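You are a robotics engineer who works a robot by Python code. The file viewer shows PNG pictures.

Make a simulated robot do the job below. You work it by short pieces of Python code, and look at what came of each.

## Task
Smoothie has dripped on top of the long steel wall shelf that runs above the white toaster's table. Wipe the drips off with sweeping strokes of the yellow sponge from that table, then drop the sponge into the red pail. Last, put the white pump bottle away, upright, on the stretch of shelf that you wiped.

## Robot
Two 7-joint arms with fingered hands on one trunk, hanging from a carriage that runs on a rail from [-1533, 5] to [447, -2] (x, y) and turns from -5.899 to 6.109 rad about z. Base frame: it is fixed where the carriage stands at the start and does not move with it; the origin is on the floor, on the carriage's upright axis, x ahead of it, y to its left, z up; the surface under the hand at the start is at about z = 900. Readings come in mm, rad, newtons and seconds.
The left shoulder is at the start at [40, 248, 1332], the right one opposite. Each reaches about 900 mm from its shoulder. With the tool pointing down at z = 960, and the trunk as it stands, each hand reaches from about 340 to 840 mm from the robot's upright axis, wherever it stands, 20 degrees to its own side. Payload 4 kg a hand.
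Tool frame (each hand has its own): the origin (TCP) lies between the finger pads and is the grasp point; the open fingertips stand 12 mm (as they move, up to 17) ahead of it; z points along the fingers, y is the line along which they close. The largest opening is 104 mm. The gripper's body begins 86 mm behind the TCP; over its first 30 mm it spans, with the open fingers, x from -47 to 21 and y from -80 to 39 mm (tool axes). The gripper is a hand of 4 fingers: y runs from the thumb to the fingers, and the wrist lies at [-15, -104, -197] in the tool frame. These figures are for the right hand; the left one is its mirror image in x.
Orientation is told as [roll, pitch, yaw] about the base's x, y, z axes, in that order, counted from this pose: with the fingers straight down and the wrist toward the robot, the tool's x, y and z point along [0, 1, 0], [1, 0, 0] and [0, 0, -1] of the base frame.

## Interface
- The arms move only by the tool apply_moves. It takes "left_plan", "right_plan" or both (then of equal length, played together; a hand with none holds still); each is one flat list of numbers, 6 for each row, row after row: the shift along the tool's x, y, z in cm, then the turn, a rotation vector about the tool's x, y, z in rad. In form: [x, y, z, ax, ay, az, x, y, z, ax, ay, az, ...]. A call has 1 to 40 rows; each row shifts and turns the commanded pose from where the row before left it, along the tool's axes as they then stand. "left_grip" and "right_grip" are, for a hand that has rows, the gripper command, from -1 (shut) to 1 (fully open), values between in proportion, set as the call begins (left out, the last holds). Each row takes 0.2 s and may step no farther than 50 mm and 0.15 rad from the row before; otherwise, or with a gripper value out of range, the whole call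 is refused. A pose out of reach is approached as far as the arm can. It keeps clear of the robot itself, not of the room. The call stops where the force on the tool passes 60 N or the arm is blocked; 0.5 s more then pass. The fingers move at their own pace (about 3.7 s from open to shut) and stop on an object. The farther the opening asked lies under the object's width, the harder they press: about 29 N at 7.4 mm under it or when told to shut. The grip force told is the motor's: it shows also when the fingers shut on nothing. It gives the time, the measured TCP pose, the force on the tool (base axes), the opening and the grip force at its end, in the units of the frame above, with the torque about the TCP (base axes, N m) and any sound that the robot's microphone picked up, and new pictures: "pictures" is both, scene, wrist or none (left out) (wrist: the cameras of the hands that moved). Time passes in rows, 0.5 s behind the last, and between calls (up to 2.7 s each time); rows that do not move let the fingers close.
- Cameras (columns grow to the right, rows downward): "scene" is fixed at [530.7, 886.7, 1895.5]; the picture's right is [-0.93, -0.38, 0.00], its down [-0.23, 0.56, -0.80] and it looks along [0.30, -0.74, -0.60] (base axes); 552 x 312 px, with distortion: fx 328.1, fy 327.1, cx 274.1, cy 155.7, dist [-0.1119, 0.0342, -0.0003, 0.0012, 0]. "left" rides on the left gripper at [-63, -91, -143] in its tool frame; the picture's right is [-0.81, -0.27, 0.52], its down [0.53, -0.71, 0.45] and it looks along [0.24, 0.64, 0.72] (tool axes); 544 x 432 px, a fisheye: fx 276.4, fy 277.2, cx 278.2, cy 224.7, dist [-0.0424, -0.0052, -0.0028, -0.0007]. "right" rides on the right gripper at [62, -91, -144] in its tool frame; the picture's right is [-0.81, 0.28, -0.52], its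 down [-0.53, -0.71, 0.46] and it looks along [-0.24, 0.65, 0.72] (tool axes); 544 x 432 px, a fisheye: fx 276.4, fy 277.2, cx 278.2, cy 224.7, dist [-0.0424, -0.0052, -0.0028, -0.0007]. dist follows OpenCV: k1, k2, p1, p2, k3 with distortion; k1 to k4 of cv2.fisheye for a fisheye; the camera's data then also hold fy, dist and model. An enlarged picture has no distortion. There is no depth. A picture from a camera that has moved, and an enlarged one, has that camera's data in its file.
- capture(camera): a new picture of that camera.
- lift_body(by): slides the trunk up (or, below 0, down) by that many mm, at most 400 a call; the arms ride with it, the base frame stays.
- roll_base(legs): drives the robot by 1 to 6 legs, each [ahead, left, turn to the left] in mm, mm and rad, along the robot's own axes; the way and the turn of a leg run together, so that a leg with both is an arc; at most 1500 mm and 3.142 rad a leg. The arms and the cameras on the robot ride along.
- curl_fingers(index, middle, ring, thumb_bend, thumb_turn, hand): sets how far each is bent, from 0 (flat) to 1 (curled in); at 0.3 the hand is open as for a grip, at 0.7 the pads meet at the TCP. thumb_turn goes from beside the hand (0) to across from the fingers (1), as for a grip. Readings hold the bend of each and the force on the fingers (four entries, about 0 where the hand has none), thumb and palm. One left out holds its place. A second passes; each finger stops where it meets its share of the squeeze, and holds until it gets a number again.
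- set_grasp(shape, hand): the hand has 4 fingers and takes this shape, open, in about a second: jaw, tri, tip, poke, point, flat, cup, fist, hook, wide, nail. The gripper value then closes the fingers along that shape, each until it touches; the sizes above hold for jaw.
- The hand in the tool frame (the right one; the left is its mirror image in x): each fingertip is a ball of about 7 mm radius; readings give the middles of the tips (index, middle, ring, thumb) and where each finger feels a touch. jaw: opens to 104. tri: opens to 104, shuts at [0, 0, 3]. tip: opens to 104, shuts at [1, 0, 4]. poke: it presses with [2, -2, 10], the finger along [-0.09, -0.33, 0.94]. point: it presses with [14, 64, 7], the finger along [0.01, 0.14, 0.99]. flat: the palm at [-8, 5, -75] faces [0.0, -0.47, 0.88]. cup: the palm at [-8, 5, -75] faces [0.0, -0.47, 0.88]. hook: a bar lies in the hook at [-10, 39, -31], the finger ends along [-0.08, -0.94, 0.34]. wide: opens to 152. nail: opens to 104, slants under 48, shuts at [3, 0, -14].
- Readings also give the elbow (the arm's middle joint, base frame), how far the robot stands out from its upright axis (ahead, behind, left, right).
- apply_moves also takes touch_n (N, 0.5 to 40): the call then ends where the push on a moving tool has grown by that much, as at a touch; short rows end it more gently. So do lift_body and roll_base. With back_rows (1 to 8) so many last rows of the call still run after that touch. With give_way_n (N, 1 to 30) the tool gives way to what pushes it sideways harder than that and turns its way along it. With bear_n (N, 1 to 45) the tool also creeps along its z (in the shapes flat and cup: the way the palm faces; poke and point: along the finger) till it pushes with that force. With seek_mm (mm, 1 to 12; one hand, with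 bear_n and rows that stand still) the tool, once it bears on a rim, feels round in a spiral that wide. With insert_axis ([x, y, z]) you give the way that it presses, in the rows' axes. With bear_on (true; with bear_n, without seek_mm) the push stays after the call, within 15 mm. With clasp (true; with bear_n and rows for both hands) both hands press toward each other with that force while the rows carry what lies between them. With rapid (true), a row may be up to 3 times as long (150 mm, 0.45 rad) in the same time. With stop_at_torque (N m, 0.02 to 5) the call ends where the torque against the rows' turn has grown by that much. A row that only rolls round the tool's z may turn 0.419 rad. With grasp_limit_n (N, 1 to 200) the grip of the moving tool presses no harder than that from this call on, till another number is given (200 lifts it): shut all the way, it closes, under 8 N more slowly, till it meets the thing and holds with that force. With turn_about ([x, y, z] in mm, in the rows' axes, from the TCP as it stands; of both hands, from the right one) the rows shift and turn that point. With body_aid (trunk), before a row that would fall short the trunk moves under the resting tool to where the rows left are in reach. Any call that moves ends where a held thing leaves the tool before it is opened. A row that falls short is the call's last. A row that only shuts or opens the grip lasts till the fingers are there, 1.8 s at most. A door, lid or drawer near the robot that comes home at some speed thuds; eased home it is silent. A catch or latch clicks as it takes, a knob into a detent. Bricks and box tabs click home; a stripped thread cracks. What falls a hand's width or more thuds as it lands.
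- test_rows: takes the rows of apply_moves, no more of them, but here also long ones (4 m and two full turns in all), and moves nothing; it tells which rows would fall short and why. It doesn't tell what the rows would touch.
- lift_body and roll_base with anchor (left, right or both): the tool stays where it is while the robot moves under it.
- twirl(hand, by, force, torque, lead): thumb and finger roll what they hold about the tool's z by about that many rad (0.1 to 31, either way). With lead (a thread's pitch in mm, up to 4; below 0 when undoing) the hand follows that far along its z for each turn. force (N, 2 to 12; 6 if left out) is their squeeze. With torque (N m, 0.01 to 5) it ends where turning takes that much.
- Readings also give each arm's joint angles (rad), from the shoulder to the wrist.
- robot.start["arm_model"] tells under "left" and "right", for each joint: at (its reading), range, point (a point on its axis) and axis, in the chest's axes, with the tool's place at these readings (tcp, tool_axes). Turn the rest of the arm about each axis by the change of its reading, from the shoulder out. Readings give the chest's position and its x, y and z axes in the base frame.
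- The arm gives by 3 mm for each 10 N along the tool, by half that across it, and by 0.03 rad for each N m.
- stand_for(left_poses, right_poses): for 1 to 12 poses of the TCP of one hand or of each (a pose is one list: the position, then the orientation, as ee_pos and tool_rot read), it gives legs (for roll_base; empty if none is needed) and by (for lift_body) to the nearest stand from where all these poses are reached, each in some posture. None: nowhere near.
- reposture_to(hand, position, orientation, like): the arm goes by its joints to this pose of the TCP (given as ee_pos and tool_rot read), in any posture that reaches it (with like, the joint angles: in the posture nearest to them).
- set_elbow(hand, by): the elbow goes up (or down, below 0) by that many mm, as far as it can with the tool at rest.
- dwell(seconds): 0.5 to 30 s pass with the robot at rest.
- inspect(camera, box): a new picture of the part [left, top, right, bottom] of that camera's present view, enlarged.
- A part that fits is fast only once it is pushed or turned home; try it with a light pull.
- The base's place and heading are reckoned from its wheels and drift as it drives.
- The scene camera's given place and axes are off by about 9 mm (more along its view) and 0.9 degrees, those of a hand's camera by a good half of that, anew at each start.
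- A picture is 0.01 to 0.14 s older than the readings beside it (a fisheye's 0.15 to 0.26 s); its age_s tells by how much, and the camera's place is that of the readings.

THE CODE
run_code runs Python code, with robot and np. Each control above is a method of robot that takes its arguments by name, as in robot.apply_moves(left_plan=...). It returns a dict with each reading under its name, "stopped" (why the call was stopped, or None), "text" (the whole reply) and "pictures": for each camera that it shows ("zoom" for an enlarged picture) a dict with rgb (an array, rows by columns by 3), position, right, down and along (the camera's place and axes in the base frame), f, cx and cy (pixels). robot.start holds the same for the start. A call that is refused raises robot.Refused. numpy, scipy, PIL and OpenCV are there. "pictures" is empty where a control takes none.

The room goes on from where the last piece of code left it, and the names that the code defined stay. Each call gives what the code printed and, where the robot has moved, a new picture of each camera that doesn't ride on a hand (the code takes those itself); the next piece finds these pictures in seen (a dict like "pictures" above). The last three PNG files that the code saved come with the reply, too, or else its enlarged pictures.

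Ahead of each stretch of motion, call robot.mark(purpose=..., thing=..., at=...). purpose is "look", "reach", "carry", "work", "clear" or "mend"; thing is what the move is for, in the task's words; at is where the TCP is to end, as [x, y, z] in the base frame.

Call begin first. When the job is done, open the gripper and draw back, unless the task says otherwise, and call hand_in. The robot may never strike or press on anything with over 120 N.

Request:
begin()

```text
The code runs in /workdir/runs/start0.
time_s: 0.0
left_ee_pos: [541.3, 289.4, 1541.5]
left_tool_rot: [-0.001, -0.001, -0.001]
left_contact_force: [-0.5, -1.5, 0.2]
left_wrist_torque: [0.0, 0.02, -0.02]
left_gripper_width: 103.5
left_grip_force: 0.0
left_shape: jaw
left_bend: [0.3, 0.3, 0.3, 0.3, 0.97]
left_finger forces: [0.0, 0.0, 0.0, 0.0, 0.1, 0.0]
left_fingertips: [[-5.5, 57.6, 2.8], [10.7, 59.2, 3.7], [28.2, 60.8, -0.7], [0.0, -59.3, 2.4]]
left_joint angles: [1.943, 0.674, -0.871, 1.328, 1.206, -2.011, 0.497]
left_elbow: [283.7, 435.2, 1446.9]
right_ee_pos: [618.1, -150.2, 1561.4]
right_tool_rot: [0.0, 0.0, 0.0]
right_contact_force: [0.1, -0.7, 0.1]
right_wrist_torque: [0.03, 0.0, 0.0]
right_gripper_width: 103.7
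right_grip_force: 0.1
right_shape: jaw
right_bend: [0.3, 0.3, 0.3, 0.3, 0.97]
right_finger forces: [0.1, 0.1, 0.0, 0.0, 0.1, 0.1]
right_fingertips: [[5.6, 57.8, 2.8], [-10.7, 58.7, 4.2], [-28.8, 59.0, -0.4], [0.4, -59.3, 2.5]]
right_joint angles: [2.19, 0.295, -1.304, 0.843, -1.765, 1.745, -2.615]
right_elbow: [295.1, -313.3, 1524.2]
trunk travel left (down, up): [-454.0, 309.0]
robot x, y, heading: [3.3, 2.4, -0.0]
stands out: [694.0, 94.0, 514.0, 391.0]
chest position: [0.0, 0.1, 1332.0]
chest axes: [[1.0, 0.0, 0.0], [0.0, 1.0, 0.0], [0.0, 0.0, 1.0]]
at 0 s; pictures: scene
```

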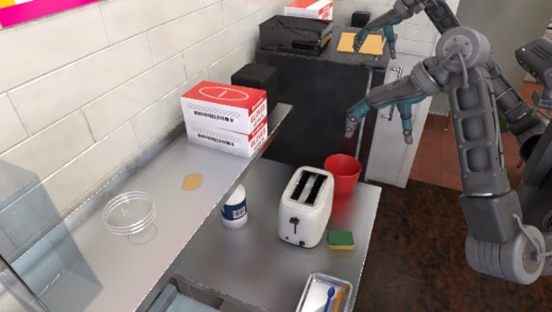

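```python
from PIL import Image
import json
print(robot.start.keys())
print(robot.start['arm_model'])
def save(p,name,scale=1):
    im=Image.fromarray(np.asarray(p['rgb']).astype(np.uint8))
    if scale!=1: im=im.resize((int(im.width*scale),int(im.height*scale)),Image.LANCZOS)
    im.save(name)
P={}
for c in ['scene','left','right']:
    r=robot.capture(camera=c)
    p=r['pictures'][c]
    P[c]=p
    print(c,{k:v for k,v in p.items() if k!='rgb'})
    save(p,c+'0.png',2)
```

```text
dict_keys(['stopped', 'text', 'time_s', 'left_ee_pos', 'left_tool_rot', 'left_contact_force', 'left_wrist_torque', 'left_gripper_width', 'left_grip_force', 'left_shape', 'left_bend', 'left_finger forces', 'left_fingertips', 'left_joint angles', 'left_elbow', 'right_ee_pos', 'right_tool_rot', 'right_contact_force', 'right_wrist_torque', 'right_gripper_width', 'right_grip_force', 'right_shape', 'right_bend', 'right_finger forces', 'right_fingertips', 'right_joint angles', 'right_elbow', 'trunk travel left (down, up)', 'robot x, y, heading', 'stands out', 'chest position', 'chest axes', 'pictures', 'arm_model'])
{'left': {'at': [1.94203, 0.67405, -0.87127, 1.32802, 1.20602, -2.0101, 0.49672], 'range': [[-1.15192, 2.96706], [-0.40143, 2.56563], [-2.56563, 2.56563], [0.03491, 2.51327], [-2.86234, 2.86234], [-2.00713, 2.00713], [-3.00197, 3.00197]], 'point': [[40.0, 176.5, 0.0], [40.0, 248.3, 0.0], [110.9, 309.0, 27.6], [282.8, 432.4, 115.8], [345.7, 407.1, 210.6], [436.6, 304.3, 406.3], [469.7, 304.2, 362.4]], 'axis': [[0.0, -1.0, 0.0], [-0.3627, 0.0, 0.9319], [-0.7281, -0.6242, -0.2834], [0.652, -0.5031, -0.5672], [-0.3804, 0.4301, -0.8187], [-0.3801, -0.8798, -0.2856], [-0.6013, 0.0004, 0.799]], 'slides': [False, False, False, False, False, False, False], 'tcp': [541.0, 289.1, 209.0], 'tool_axes':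 [[-0.0009, 1.0, -0.0011], [1.0, 0.0009, -0.0006], [-0.0006, -0.0011, -1.0]]}, 'right': {'at': [2.18969, 0.29496, -1.30324, 0.84264, -1.76505, 1.74585, -2.6145], 'range': [[-1.15192, 2.96706], [-0.40143, 2.56563], [-2.56563, 2.56563], [0.03491, 2.51327], [-2.86234, 2.86234], [-2.00713, 2.00713], [-3.00197, 3.00197]], 'point': [[40.0, -176.5, 0.0], [40.0, -248.3, 0.0], [115.9, -276.6, 54.0], [295.2, -314.2, 191.8], [376.2, -284.1, 270.0], [513.5, -165.7, 425.8], [546.6, -165.7, 381.9]], 'axis': [[0.0, -1.0, 0.0], [0.5801, 0.0, -0.8145], [0.7793, -0.2908, 0.555], [-0.6221, -0.253, 0.7409], [0.5746, 0.4953, 0.6516], [-0.4018, 0.8643, -0.3026], [0.6021, 0.0003, -0.7984]], 'slides': [False, False, False, False, False, False, False], 'tcp': [618.0, -150.6, 228.6], 'tool_axes': [[-0.0002, 1.0, 0.0002], [1.0, 0.0002, 0.0004], [0.0004, 0.0002, -1.0]]}}
scene {'position': array([ 530.7,  886.7, 1895.5]), 'right': array([-0.9268, -0.3754,  0.    ]), 'down': array([-0.2261,  0.5581, -0.7983]), 'along': array([ 0.2997, -0.7399, -0.6022]), 'f': 328.1, 'cx': 274.1, 'cy': 155.7, 'fy': 327.1, 'dist': array([-0.1119,  0.0342, -0.0003,  0.0012,  0.    ]), 'model': 'radial', 'age_s': 0.072}
left {'position': array([ 450.1,  226.9, 1684.6]), 'right': array([-0.2764, -0.8105, -0.5165]), 'down': array([-0.713 ,  0.5333, -0.4552]), 'along': array([ 0.6443,  0.2424, -0.7253]), 'f': 276.4, 'cx': 278.2, 'cy': 224.7, 'fy': 277.2, 'dist': array([-0.0424, -0.0052, -0.0028, -0.0007]), 'model': 'fisheye', 'age_s': 0.185}
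right {'position': array([ 527. ,  -89.1, 1703.1]), 'right': array([ 0.2764, -0.8104,  0.5164]), 'down': array([-0.7133, -0.5331, -0.4549]), 'along': array([ 0.644 , -0.2425, -0.7255]), 'f': 276.4, 'cx': 278.2, 'cy': 224.7, 'fy': 277.2, 'dist': array([-0.0424, -0.0052, -0.0028, -0.0007]), 'model': 'fisheye', 'age_s': 0.202}
at 0 s; pictures: scene0.png, left0.png, right0.png
```

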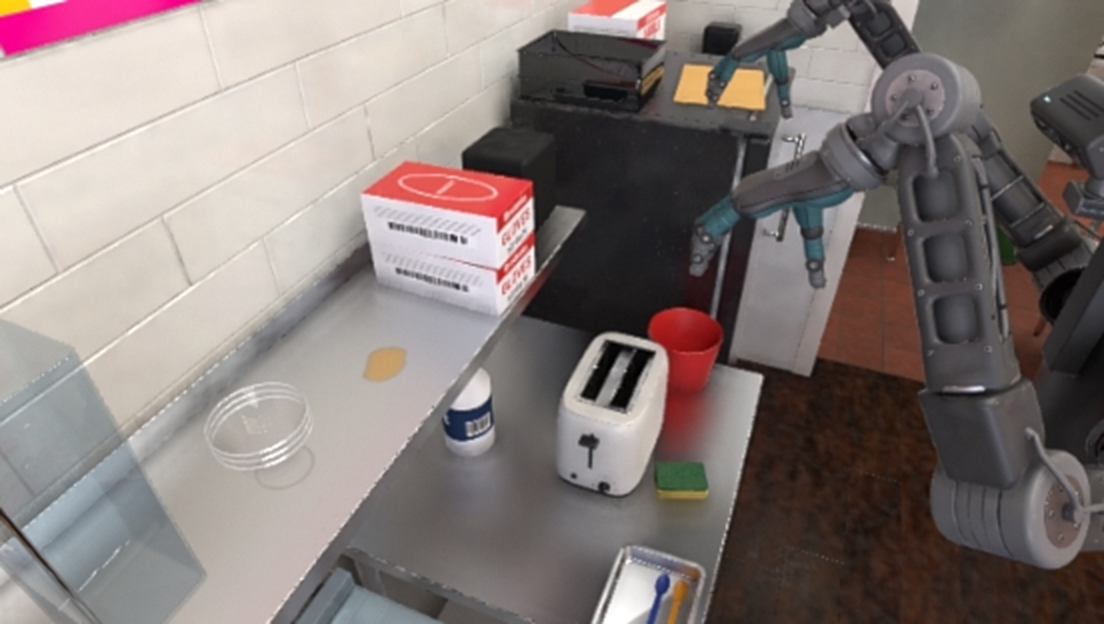

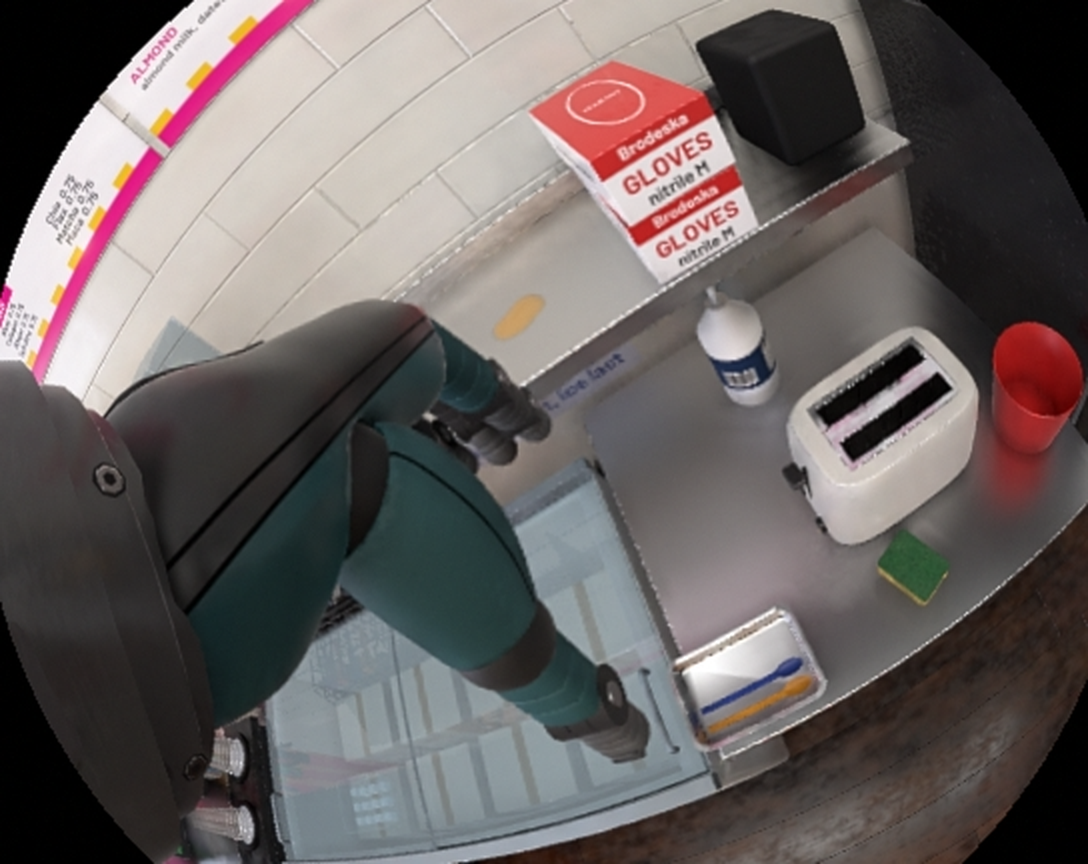

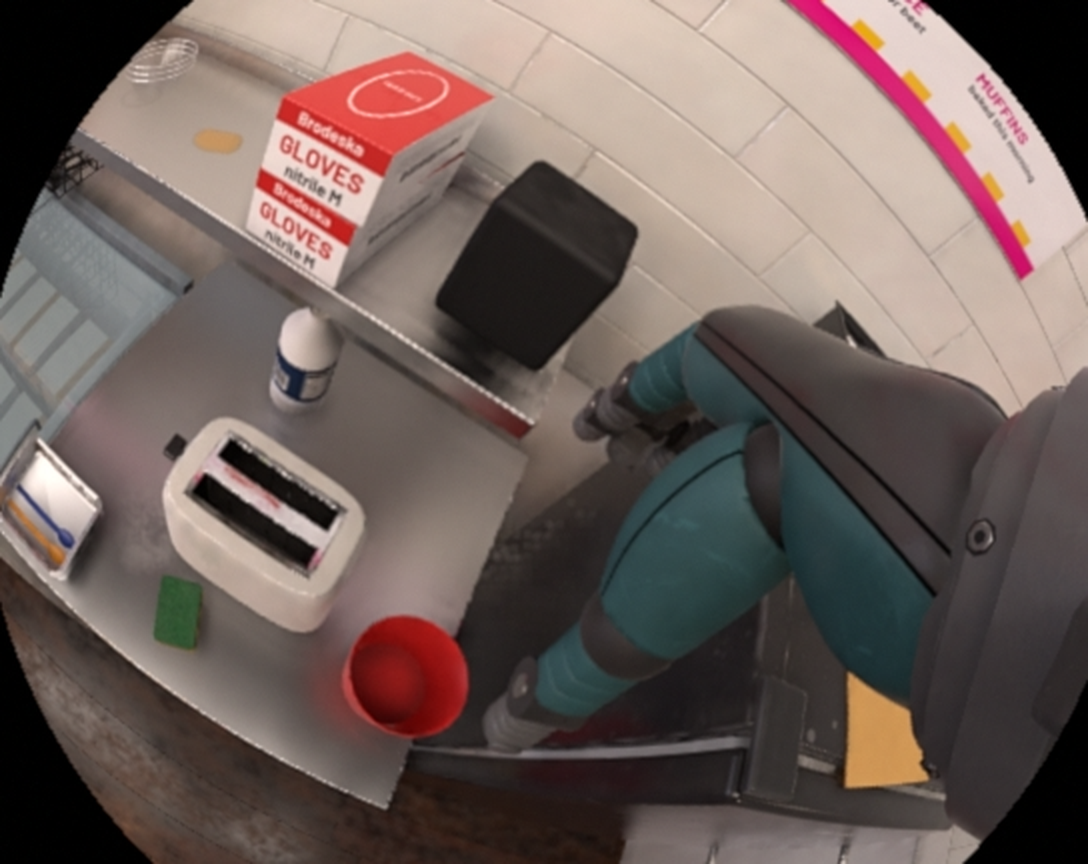

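```python
import cv2
from scipy.spatial.transform import Rotation as Rot
def ray(p,u,v):
    K=np.array([[p['f'],0,p['cx']],[0,p.get('fy',p['f']),p['cy']],[0,0,1.]])
    pt=np.array([[[u,v]]],float)
    m=p.get('model')
    if m=='fisheye': x,y=cv2.fisheye.undistortPoints(pt,K,np.array(p['dist'],float))[0,0]
    elif m=='radial': x,y=cv2.undistortPoints(pt,K,np.array(p['dist'],float))[0,0]
    else: x,y=(u-p['cx'])/p['f'],(v-p['cy'])/p.get('fy',p['f'])
    d=np.array(p['along'])+x*np.array(p['right'])+y*np.array(p['down'])
    return np.array(p['position'],float),d/np.linalg.norm(d)
def onz(p,u,v,z):
    o,d=ray(p,u,v); return o+d*(z-o[2])/d[2]
def tri(obs):
    A=np.zeros((3,3));b=np.zeros(3);rs=[]
    for p,u,v in obs:
        o,d=ray(p,u,v);M=np.eye(3)-np.outer(d,d);A+=M;b+=M@o;rs.append((o,M))
    X=np.linalg.solve(A,b)
    return X.round(1),[round(np.linalg.norm(M@(X-o)),1) for o,M in rs]
def proj(p,X):
    X=np.atleast_2d(np.array(X,float))-np.array(p['position'])
    C=np.stack([X@np.array(p['right']),X@np.array(p['down']),X@np.array(p['along'])],1)
    K=np.array([[p['f'],0,p['cx']],[0,p.get('fy',p['f']),p['cy']],[0,0,1.]])
    m=p.get('model')
    if m=='fisheye': return cv2.fisheye.projectPoints(C[None],np.zeros(3),np.zeros(3),K,np.array(p['dist'],float))[0][0]
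    if m=='radial': return cv2.projectPoints(C,np.zeros(3),np.zeros(3),K,np.array(p['dist'],float))[0][:,0]
    return np.stack([p['cx']+p['f']*C[:,0]/C[:,2],p['cy']+p.get('fy',p['f'])*C[:,1]/C[:,2]],1)
def zoom(c,box,name):
    r=robot.inspect(camera=c,box=box); p=r['pictures']['zoom']; save(p,name)
    print(name,p['rgb'].shape,{k:v for k,v in p.items() if k!='rgb'}); return p
Z={}
Z['sp_s']=zoom('scene',[300,210,380,270],'a.png')
Z['sp_l']=zoom('left',[416,244,496,324],'b.png')
Z['sp_r']=zoom('right',[50,266,130,346],'c.png')
```

```text
a.png (315, 552, 3) {'position': array([ 530.7,  886.7, 1895.5]), 'right': array([-0.9268, -0.3754,  0.    ]), 'down': array([-0.2261,  0.5581, -0.7983]), 'along': array([ 0.2997, -0.7399, -0.6022]), 'f': 1641.7, 'cx': -60.4, 'cy': -273.8, 'age_s': 0.072}
b.png (544, 544, 3) {'position': array([ 450.1,  226.9, 1684.6]), 'right': array([-0.2764, -0.8105, -0.5165]), 'down': array([-0.713 ,  0.5333, -0.4552]), 'along': array([ 0.6443,  0.2424, -0.7253]), 'f': 910.9, 'cx': -504.0, 'cy': -1.6, 'age_s': 0.185}
c.png (544, 544, 3) {'position': array([ 527. ,  -89.1, 1703.1]), 'right': array([ 0.2764, -0.8104,  0.5164]), 'down': array([-0.7133, -0.5331, -0.4549]), 'along': array([ 0.644 , -0.2425, -0.7255]), 'f': 762.1, 'cx': 1008.7, 'cy': -60.1, 'age_s': 0.202}
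at 0 s; pictures: a.png, b.png, c.png
```

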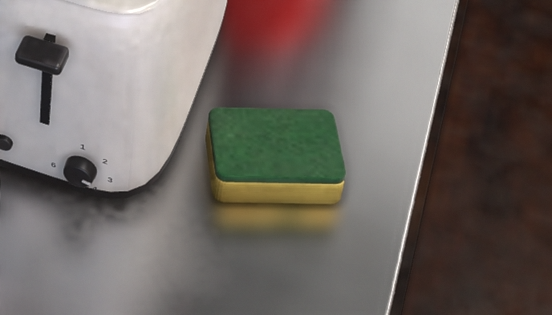

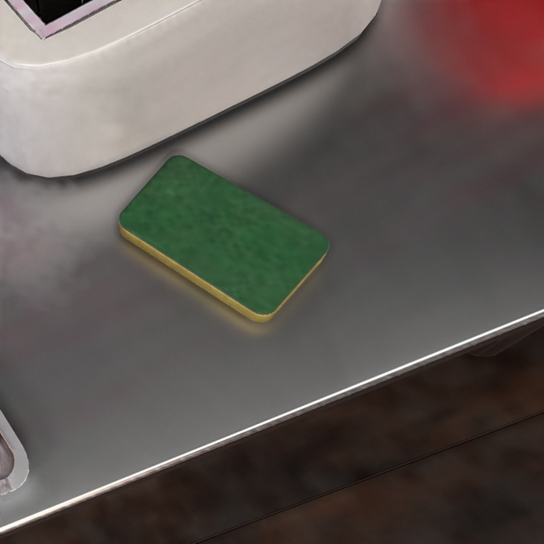

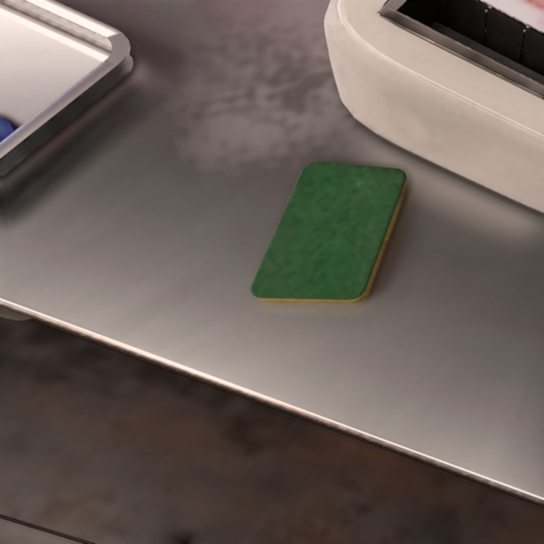

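```python
s,l,r_=Z['sp_s'],Z['sp_l'],Z['sp_r']
# corners: A (+x,+y) B(+x,-y) C(-x,-y) D(-x,+y)
cs={'A':((214,181),(115,222),(305,161)),'B':((208,107),(177,151),(409,169)),'C':((331,110),(333,242),(363,300)),'D':((347,184),(265,319),(247,297))}
for k,(a,b,c) in cs.items():
    print(k,tri([(s,*a),(l,*b),(r_,*c)]),tri([(l,*b),(r_,*c)]), onz(s,*a,930).round(),onz(l,*b,930).round(),onz(r_,*c,930).round())
Z['b_s']=zoom('scene',[195,175,275,240],'a.png')
Z['b_l']=zoom('left',[328,130,408,210],'b.png')
Z['b_r']=zoom('right',[112,138,192,218],'c.png')
```

```text
A (array([631.2, 115.5, 918.6]), [np.float64(3.4), np.float64(3.0), np.float64(3.2)]) (array([630.9, 114.3, 928.4]), [np.float64(1.7), np.float64(1.7)]) [627. 127. 930.] [629. 114. 930.] [632. 114. 930.]
B (array([653.5,  53.9, 922.7]), [np.float64(4.8), np.float64(2.9), np.float64(4.1)]) (array([654. ,  53.3, 931.1]), [np.float64(2.0), np.float64(2.0)]) [648.  63. 930.] [652.  53. 930.] [656.  54. 930.]
C (array([565.7,  19.7, 918.2]), [np.float64(3.0), np.float64(1.3), np.float64(2.9)]) (array([566.8,  19.5, 921.7]), [np.float64(1.5), np.float64(1.5)]) [562.  31. 930.] [564.  22. 930.] [568.  19. 930.]
D (array([542.2,  81.4, 916.9]), [np.float64(3.8), np.float64(2.2), np.float64(3.1)]) (array([543.6,  80.8, 923.4]), [np.float64(1.4), np.float64(1.4)]) [538.  94. 930.] [541.  82. 930.] [545.  80. 930.]
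a.png (315, 552, 3) {'position': array([ 530.7,  886.7, 1895.5]), 'right': array([-0.9268, -0.3754,  0.    ]), 'down': array([-0.2261,  0.5581, -0.7983]), 'along': array([ 0.2997, -0.7399, -0.6022]), 'f': 1551.9, 'cx': 463.8, 'cy': -91.6, 'age_s': 0.072}
b.png (544, 544, 3) {'position': array([ 450.1,  226.9, 1684.6]), 'right': array([-0.2764, -0.8105, -0.5165]), 'down': array([-0.713 ,  0.5333, -0.4552]), 'along': array([ 0.6443,  0.2424, -0.7253]), 'f': 1517.8, 'cx': -277.5, 'cy': 611.2, 'age_s': 0.185}
c.png (544, 544, 3) {'position': array([ 527. ,  -89.1, 1703.1]), 'right': array([ 0.2764, -0.8104,  0.5164]), 'down': array([-0.7133, -0.5331, -0.4549]), 'along': array([ 0.644 , -0.2425, -0.7255]), 'f': 1317.1, 'cx': 970.1, 'cy': 540.9, 'age_s': 0.202}
at 0 s; pictures: a.png, b.png, c.png
```

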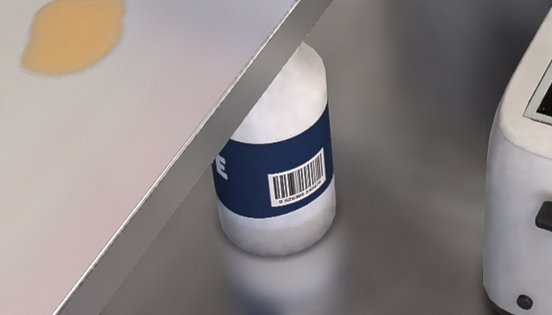

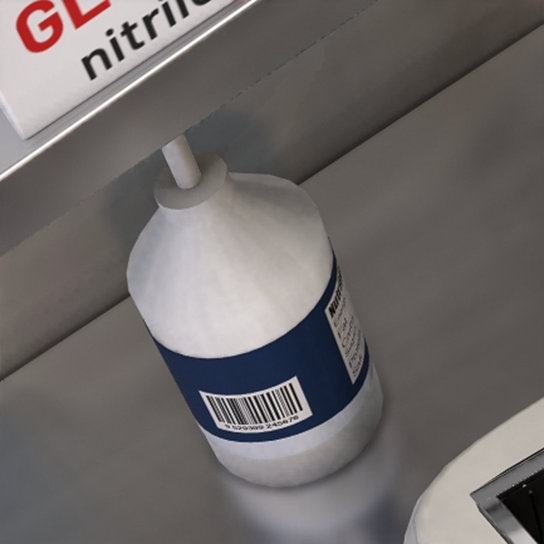

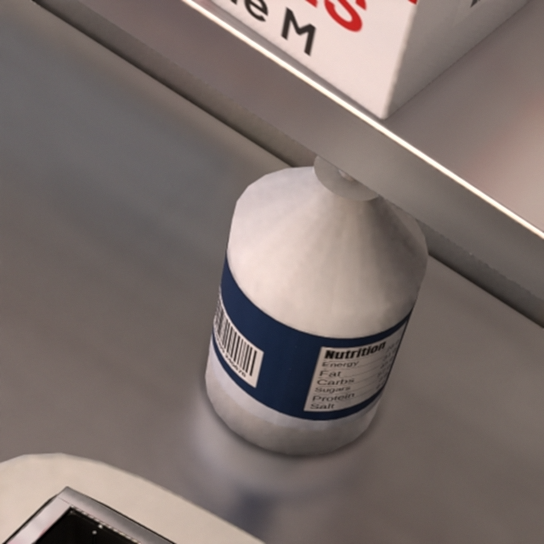

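```python
s,l,r_=Z['b_s'],Z['b_l'],Z['b_r']
print('neck',tri([(l,190,182),(r_,348,173)]))
print('barcode corners', tri([(s,324,150),(l,297,377),(r_,263,351)]),tri([(s,327,186),(l,312,414),(r_,256,388)]), tri([(s,268,174),(l,200,391)]),tri([(s,273,208),(l,219,428)]))
print('glove box corner', tri([(l,23,139),(P['right'],247/2,228/2),(P['scene'],499/2,316/2)]))
Z['h_s']=zoom('scene',[90,110,290,250],'a.png')
Z['h_l']=zoom('left',[180,60,360,240],'b.png')
Z['h_r']=zoom('right',[30,0,180,150],'c.png')
```

```text
neck (array([1016.4,  109.6, 1123.3]), [np.float64(0.9), np.float64(0.9)])
barcode corners (array([971.6, 112.3, 996.1]), [np.float64(9.7), np.float64(5.1), np.float64(5.9)]) (array([972.8, 112.3, 955.8]), [np.float64(11.7), np.float64(6.7), np.float64(5.8)]) (array([998. , 153.5, 994.1]), [np.float64(6.0), np.float64(6.0)]) (array([997.2, 153.8, 956.3]), [np.float64(6.8), np.float64(6.8)])
glove box corner (array([ 900.8,  182.3, 1298.5]), [np.float64(4.5), np.float64(4.1), np.float64(8.3)])
a.png (315, 552, 3) {'position': array([ 530.7,  886.7, 1895.5]), 'right': array([-0.9268, -0.3754,  0.    ]), 'down': array([-0.2261,  0.5581, -0.7983]), 'along': array([ 0.2997, -0.7399, -0.6022]), 'f': 704.0, 'cx': 465.6, 'cy': 102.0, 'age_s': 0.072}
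b.png (544, 544, 3) {'position': array([ 450.1,  226.9, 1684.6]), 'right': array([-0.2764, -0.8105, -0.5165]), 'down': array([-0.713 ,  0.5333, -0.4552]), 'along': array([ 0.6443,  0.2424, -0.7253]), 'f': 681.1, 'cx': 299.4, 'cy': 502.4, 'age_s': 0.185}
c.png (544, 544, 3) {'position': array([ 527. ,  -89.1, 1703.1]), 'right': array([ 0.2764, -0.8104,  0.5164]), 'down': array([-0.7133, -0.5331, -0.4549]), 'along': array([ 0.644 , -0.2425, -0.7255]), 'f': 293.7, 'cx': 629.5, 'cy': 629.5, 'age_s': 0.202}
at 0 s; pictures: a.png, b.png, c.png
```

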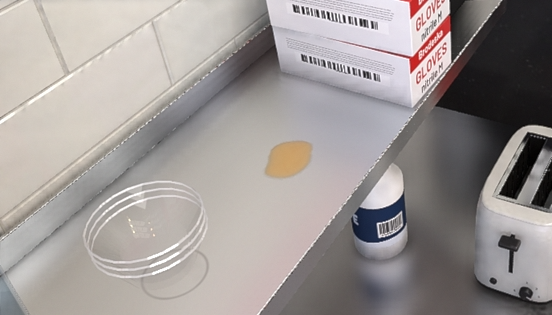

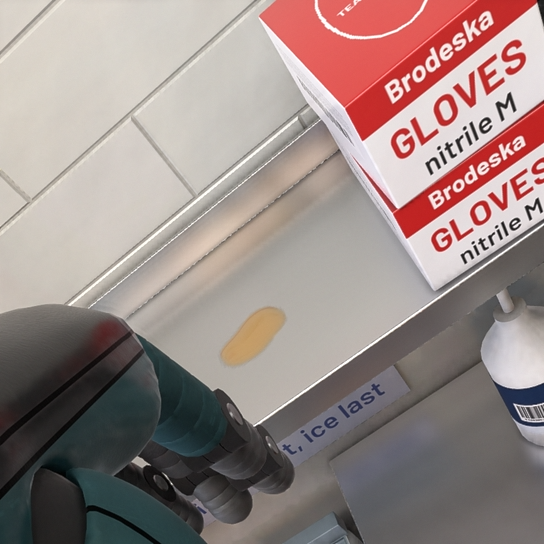

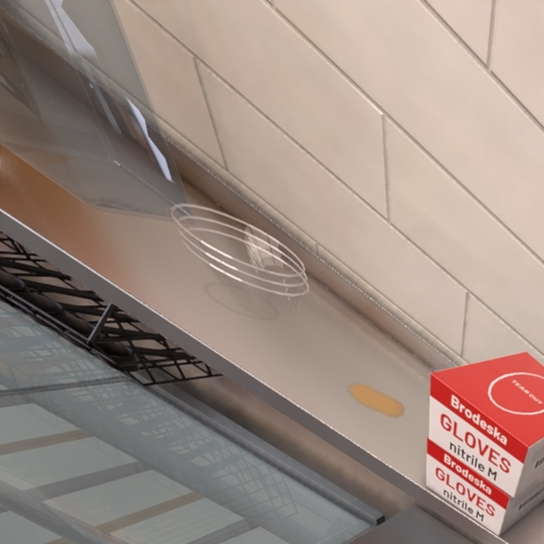

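```python
s,l,r_=Z['h_s'],Z['h_l'],Z['h_r']
print('drip',tri([(s,289,159),(l,253,336),(r_,376,400)]),tri([(l,253,336),(r_,376,400)]))
print('box bottom corner',tri([(s,414,108),(l,435,291),(r_,425,486)]),tri([(l,435,291),(r_,425,486)]))
print('box top corner',tri([(l,345,108),(r_,431,372)]))
for z in (1295,1305):
  print(z)
  print('edge L',[onz(l,*q,z).round() for q in [(262,421),(350,359),(450,288),(540,223)]])
  print('edge R',[onz(r_,*q,z).round() for q in [(0,211),(200,345),(425,490)]])
  print('edge S',[onz(s,*q,z).round() for q in [(259,313),(355,190),(435,88)]])
  print('back L',[onz(l,*q,z).round() for q in [(130,318),(240,232),(338,151)]])
  print('drip L',[onz(l,*q,z).round() for q in [(222,362),(284,313),(247,318),(262,350)]])
  print('drip S',[onz(s,*q,z).round() for q in [(266,174),(310,144),(272,150),(305,168)]])
  print('bowl S',[onz(s,*q,z).round() for q in [(174,274),(141,283),(208,264)]],onz(r_,241,299,z).round())
print('bowl rim', tri([(s,145,221),(r_,238,241)]))
Z['d_s']=zoom('scene',[150,140,250,215],'a.png')
Z['d_l']=zoom('left',[215,110,315,210],'b.png')
Z['d_s2']=zoom('scene',[0,170,220,312],'c.png')
```

```text
drip (array([1000.1,  340.8, 1298.5]), [np.float64(8.1), np.float64(5.9), np.float64(3.0)]) (array([ 995.6,  335.9, 1306.8]), [np.float64(0.6), np.float64(0.6)])
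box bottom corner (array([ 898.5,  182.6, 1298. ]), [np.float64(8.5), np.float64(5.8), np.float64(3.1)]) (array([ 897.2,  180.1, 1304.9]), [np.float64(0.7), np.float64(0.7)])
box top corner (array([ 897. ,  175.1, 1471.6]), [np.float64(0.5), np.float64(0.5)])
1295
edge L [array([ 902.,  362., 1295.]), array([ 902.,  268., 1295.]), array([ 902.,  168., 1295.]), array([ 904.,   85., 1295.])]
edge R [array([ 895.,  688., 1295.]), array([ 892.,  483., 1295.]), array([ 898.,  181., 1295.])]
edge S [array([ 890.,  557., 1295.]), array([ 887.,  364., 1295.]), array([ 884.,  134., 1295.])]
back L [array([1195.,  473., 1295.]), array([1192.,  306., 1295.]), array([1197.,  168., 1295.])]
drip L [array([1010.,  380., 1295.]), array([1013.,  302., 1295.]), array([1045.,  338., 1295.]), array([ 986.,  337., 1295.])]
drip S [array([1004.,  381., 1295.]), array([ 984.,  310., 1295.]), array([1024.,  339., 1295.]), array([ 965.,  353., 1295.])]
bowl S [array([1004.,  549., 1295.]), array([1028.,  572., 1295.]), array([ 979.,  524., 1295.])] [1019.  561. 1295.]
1305
edge L [array([ 890.,  359., 1305.]), array([ 890.,  267., 1305.]), array([ 890.,  170., 1305.]), array([ 892.,   89., 1305.])]
edge R [array([ 886.,  669., 1305.]), array([ 883.,  469., 1305.]), array([ 889.,  174., 1305.])]
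edge S [array([ 884.,  562., 1305.]), array([ 882.,  373., 1305.]), array([ 878.,  147., 1305.])]
back L [array([1176.,  467., 1305.]), array([1173.,  304., 1305.]), array([1178.,  169., 1305.])]
drip L [array([ 995.,  376., 1305.]), array([ 999.,  300., 1305.]), array([1030.,  335., 1305.]), array([ 973.,  334., 1305.])]
drip S [array([ 996.,  389., 1305.]), array([ 977.,  320., 1305.]), array([1016.,  348., 1305.]), array([ 958.,  362., 1305.])]
bowl S [array([ 996.,  555., 1305.]), array([1020.,  577., 1305.]), array([ 972.,  530., 1305.])] [1007.  545. 1305.]
bowl rim (array([1025. ,  544.6, 1367.4]), [np.float64(3.4), np.float64(3.4)])
a.png (315, 552, 3) {'position': array([ 530.7,  886.7, 1895.5]), 'right': array([-0.9268, -0.3754,  0.    ]), 'down': array([-0.2261,  0.5581, -0.7983]), 'along': array([ 0.2997, -0.7399, -0.6022]), 'f': 1345.3, 'cx': 585.3, 'cy': 65.5, 'age_s': 0.072}
b.png (544, 544, 3) {'position': array([ 450.1,  226.9, 1684.6]), 'right': array([-0.2764, -0.8105, -0.5165]), 'down': array([-0.713 ,  0.5333, -0.4552]), 'along': array([ 0.6443,  0.2424, -0.7253]), 'f': 1361.3, 'cx': 344.5, 'cy': 616.1, 'age_s': 0.185}
c.png (315, 552, 3) {'position': array([ 530.7,  886.7, 1895.5]), 'right': array([-0.9268, -0.3754,  0.    ]), 'down': array([-0.2261,  0.5581, -0.7983]), 'along': array([ 0.2997, -0.7399, -0.6022]), 'f': 657.4, 'cx': 611.8, 'cy': -28.9, 'age_s': 0.072}
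at 0 s; pictures: a.png, b.png, c.png
```

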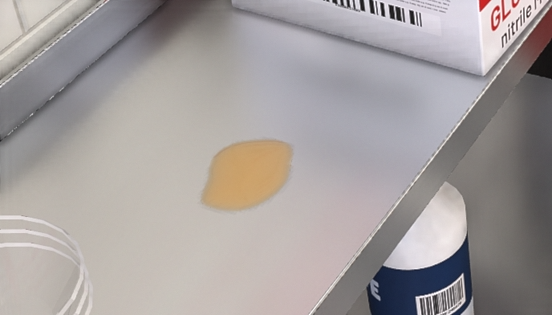

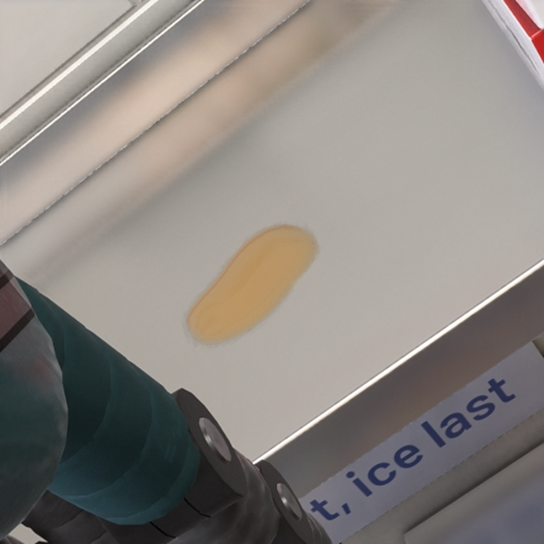

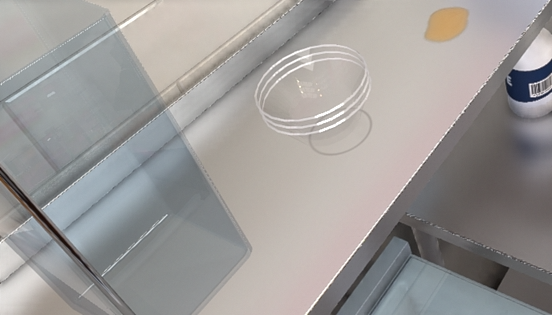

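```python
Z['t_s']=zoom('scene',[250,140,400,260],'a.png')
Z['t_l']=zoom('left',[380,130,544,294],'b.png')
Z['t_r']=zoom('right',[70,200,250,380],'c.png')
```

```text
a.png (315, 552, 3) {'position': array([ 530.7,  886.7, 1895.5]), 'right': array([-0.9268, -0.3754,  0.    ]), 'down': array([-0.2261,  0.5581, -0.7983]), 'along': array([ 0.2997, -0.7399, -0.6022]), 'f': 835.6, 'cx': 142.5, 'cy': 40.6, 'age_s': 0.072}
b.png (544, 544, 3) {'position': array([ 450.1,  226.9, 1684.6]), 'right': array([-0.2764, -0.8105, -0.5165]), 'down': array([-0.713 ,  0.5333, -0.4552]), 'along': array([ 0.6443,  0.2424, -0.7253]), 'f': 383.7, 'cx': -149.3, 'cy': 309.7, 'age_s': 0.185}
c.png (544, 544, 3) {'position': array([ 527. ,  -89.1, 1703.1]), 'right': array([ 0.2764, -0.8104,  0.5164]), 'down': array([-0.7133, -0.5331, -0.4549]), 'along': array([ 0.644 , -0.2425, -0.7255]), 'f': 488.6, 'cx': 594.0, 'cy': 79.3, 'age_s': 0.202}
at 0 s; pictures: a.png, b.png, c.png
```

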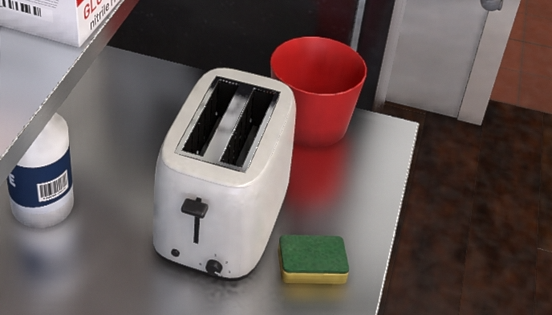

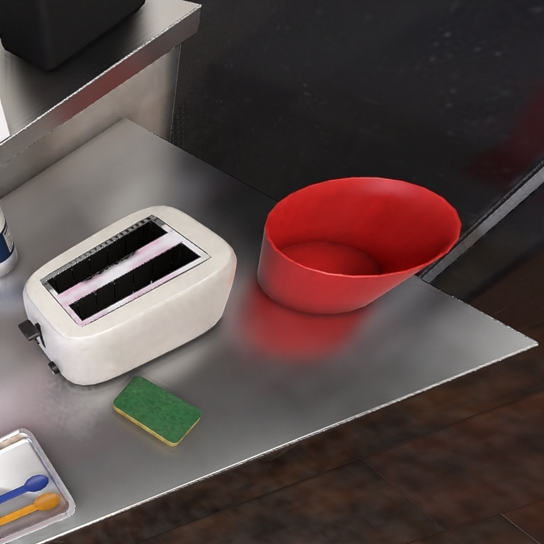

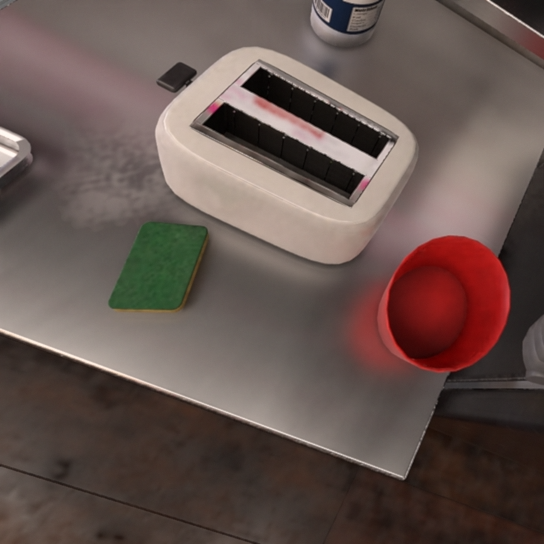

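```python
Z['e_s']=zoom('scene',[400,0,552,312],'d.png')
Z['e_l']=zoom('left',[320,0,470,150],'e.png')
Z['e_r']=zoom('right',[160,60,330,230],'f.png')
```

```text
d.png (315, 552, 3) {'position': array([ 530.7,  886.7, 1895.5]), 'right': array([-0.9268, -0.3754,  0.    ]), 'down': array([-0.2261,  0.5581, -0.7983]), 'along': array([ 0.2997, -0.7399, -0.6022]), 'f': 303.4, 'cx': 269.6, 'cy': 156.7, 'age_s': 0.072}
e.png (544, 544, 3) {'position': array([ 450.1,  226.9, 1684.6]), 'right': array([-0.2764, -0.8105, -0.5165]), 'down': array([-0.713 ,  0.5333, -0.4552]), 'along': array([ 0.6443,  0.2424, -0.7253]), 'f': 273.7, 'cx': -43.1, 'cy': 586.8, 'age_s': 0.185}
f.png (544, 544, 3) {'position': array([ 527. ,  -89.1, 1703.1]), 'right': array([ 0.2764, -0.8104,  0.5164]), 'down': array([-0.7133, -0.5331, -0.4549]), 'along': array([ 0.644 , -0.2425, -0.7255]), 'f': 698.4, 'cx': 385.2, 'cy': 529.6, 'age_s': 0.202}
at 0 s; pictures: d.png, e.png, f.png
```

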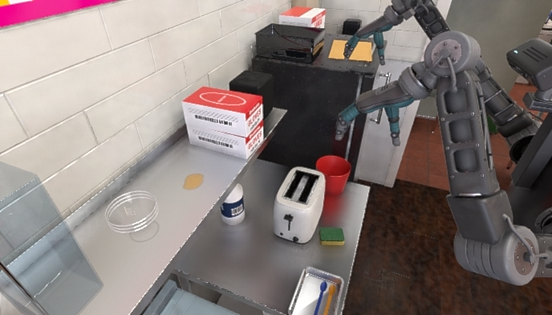

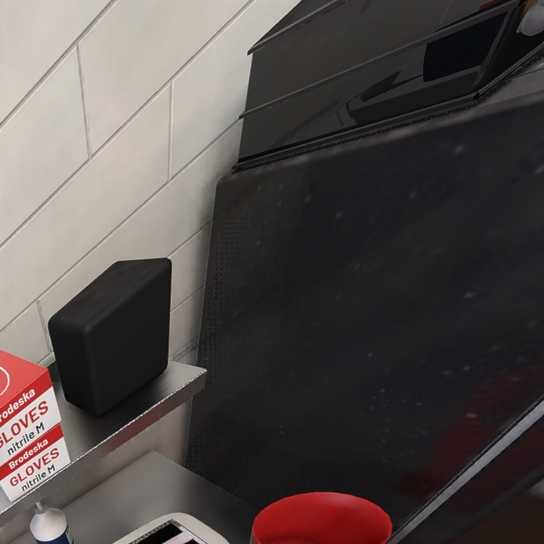

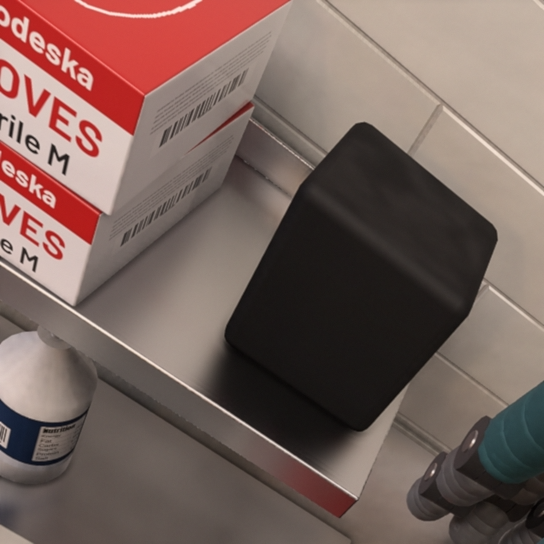

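```python
s,l,r_=Z['t_s'],Z['t_l'],Z['t_r']
for n,a,b,c in [('slot -x+y',(245,172),(80,326),(191,126)),('slot +x+y',(176,153),(41,281),(258,60)),('slot +x-y',(217,76),(156,214),(398,136)),('slot -x-y',(280,92),(210,257),(351,206)),('table corner',(418,123),(537,345),(405,479)),('lever',(194,207),(29,329),(177,76))]:
    print(n,tri([(s,*a),(l,*b),(r_,*c)]),tri([(l,*b),(r_,*c)]))
print('toaster base',[onz(l,*q,900).round() for q in [(70,383),(95,384),(210,333)]],[onz(r_,*q,900).round() for q in [(180,199),(320,263)]])
print('toaster top',[onz(r_,*q,1080).round() for q in [(160,125),(205,70),(250,47),(340,88),(415,140),(370,225)]])
from scipy.optimize import least_squares
rimR=[(455,236),(495,256),(510,300),(490,348),(445,372),(405,355),(387,305),(405,260)]
rimL=[(266,226),(300,189),(360,177),(425,188),(461,225),(430,263),(360,276),(295,262)]
def f(x):
    return [np.linalg.norm(onz(p,*q,x[2])[:2]-x[:2])-x[3] for p,qs in((r_,rimR),(l,rimL)) for q in qs]
o=least_squares(f,[620,-220,1030,75]);print('pail',o.x.round(1),np.abs(o.fun).max())
print('table edge',[onz(r_,*q,900).round() for q in [(0,331),(405,479),(544,160)]])
print('tray',[onz(P['left'],q[0]/2,q[1]/2,920).round() for q in [(785,608),(826,685),(700,750),(673,660)]])
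print('table left',[onz(P['left'],q[0]/2,q[1]/2,900).round() for q in [(585,415),(675,655)]])
print('black box top',tri([(P['left'],697/2,45/2),(P['right'],540/2,161/2)]),tri([(P['left'],762/2,68/2),(P['right'],497/2,200/2)]),tri([(P['left'],835/2,27/2),(P['right'],615/2,285/2)]))
print('shelf end',tri([(P['left'],909/2,141/2),(P['right'],533/2,424/2)]),tri([(P['left'],913/2,160/2),(P['right'],522/2,438/2)]))
print('cab corner',tri([(P['scene'],740/2,135/2),(P['right'],752/2,742/2)]), 'cloth',tri([(P['scene'],765/2,110/2),(P['right'],845/2,788/2)]),tri([(P['scene'],674/2,101/2),(P['right'],848/2,668/2)]))
# bottle silhouette
for nm,p,pts in [('L',Z['b_l'],[(127,275),(145,325),(200,425),(318,205),(337,255),(370,358),(383,405)]),('R',Z['b_r'],[(232,215),(225,260),(212,340),(205,380),(427,250),(411,312),(383,392)])]:
    for q in pts:
        o,d=ray(p,*q); c=np.array([1016.4,109.6]); t=((c-o[:2])@d[:2])/(d[:2]@d[:2]); X=o+t*d
        print(nm,q,round(np.cross(d[:2]/np.linalg.norm(d[:2]),X[:2]-c).item(),1),X[2].round())
print([onz(Z['b_l'],*q,900).round() for q in [(240,478),(285,488),(340,470),(378,432)]],[onz(Z['b_r'],*q,900).round() for q in [(215,412),(260,447),(305,456),(350,443)]])
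```

```text
slot -x+y (array([ 703.9,  104.2, 1083.6]), [np.float64(5.6), np.float64(3.0), np.float64(3.4)]) (array([ 704.7,  103.1, 1089.5]), [np.float64(0.9), np.float64(0.9)])
slot +x+y (array([ 802.5,  104.3, 1084.9]), [np.float64(6.9), np.float64(4.0), np.float64(4.7)]) (array([ 801.5,  102.8, 1094. ]), [np.float64(1.7), np.float64(1.7)])
slot +x-y (array([ 802.3,  -79.2, 1084.7]), [np.float64(8.5), np.float64(7.1), np.float64(7.3)]) (array([ 796.8,  -77.4, 1103.5]), [np.float64(4.0), np.float64(4.0)])
slot -x-y (array([ 703.2,  -78.3, 1081.8]), [np.float64(6.7), np.float64(4.4), np.float64(5.5)]) (array([ 702.6,  -77.4, 1092.7]), [np.float64(2.8), np.float64(2.8)])
table corner (array([ 492.1, -322.5,  878.5]), [np.float64(3.6), np.float64(2.9), np.float64(5.5)]) (array([ 493.8, -320.6,  883.7]), [np.float64(3.9), np.float64(3.9)])
lever (array([ 754.3,  161.7, 1053.7]), [np.float64(5.5), np.float64(3.8), np.float64(3.4)]) (array([ 753.1,  159.6, 1063.2]), [np.float64(1.1), np.float64(1.1)])
toaster base [array([698., 143., 900.]), array([677., 110., 900.]), array([667., -80., 900.])] [array([675., 108., 900.]), array([677., -81., 900.])]
toaster top [array([ 696.,  128., 1080.]), array([ 769.,  139., 1080.]), array([ 819.,  125., 1080.]), array([ 830.,   16., 1080.]), array([ 818.,  -97., 1080.]), array([ 700., -106., 1080.])]
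pail [ 674.6 -243.9 1030.9   78.7] 4.275924665358957
table edge [array([497., 148., 900.]), array([ 498., -315.,  900.]), array([ 996., -322.,  900.])]
tray [array([651., 254., 920.]), array([522., 251., 920.]), array([522., 445., 920.]), array([665., 432., 920.])]
table left [array([1181.,  408.,  900.]), array([676., 432., 900.])]
black box top (array([1060.5,  -41.2, 1459.1]), [np.float64(0.9), np.float64(0.9)]) (array([ 934.5,  -41.3, 1456.8]), [np.float64(6.6), np.float64(6.6)]) (array([ 939.4, -166.6, 1458.4]), [np.float64(0.9), np.float64(0.9)])
shelf end (array([ 886.2, -189.1, 1307.8]), [np.float64(2.0), np.float64(2.0)]) (array([ 889.3, -192.5, 1276.3]), [np.float64(2.8), np.float64(2.8)])
cab corner (array([ 648.9, -455.8, 1384.6]), [np.float64(3.1), np.float64(3.1)]) cloth (array([ 621.2, -606.3, 1396.7]), [np.float64(8.3), np.float64(8.3)]) (array([ 833.2, -717. , 1334.3]), [np.float64(13.8), np.float64(13.8)])
L (127, 275) 45.6 1086.0
L (145, 325) 49.4 1046.0
L (200, 425) 48.4 946.0
L (318, 205) -50.6 1073.0
L (337, 255) -51.1 1032.0
L (370, 358) -49.3 940.0
L (383, 405) -47.4 894.0
R (232, 215) 47.9 1069.0
R (225, 260) 47.5 1030.0
R (212, 340) 47.1 952.0
R (205, 380) 47.1 908.0
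R (427, 250) -47.5 1090.0
R (411, 312) -50.5 1033.0
R (383, 392) -50.8 945.0
[array([1008.,  153.,  900.]), array([985., 137., 900.]), array([976., 107., 900.]), array([984.,  77., 900.])] [array([983., 136., 900.]), array([978., 103., 900.]), array([989.,  80., 900.]), array([1014.,   64.,  900.])]
at 0 s; pictures: none, as the robot has not moved
```

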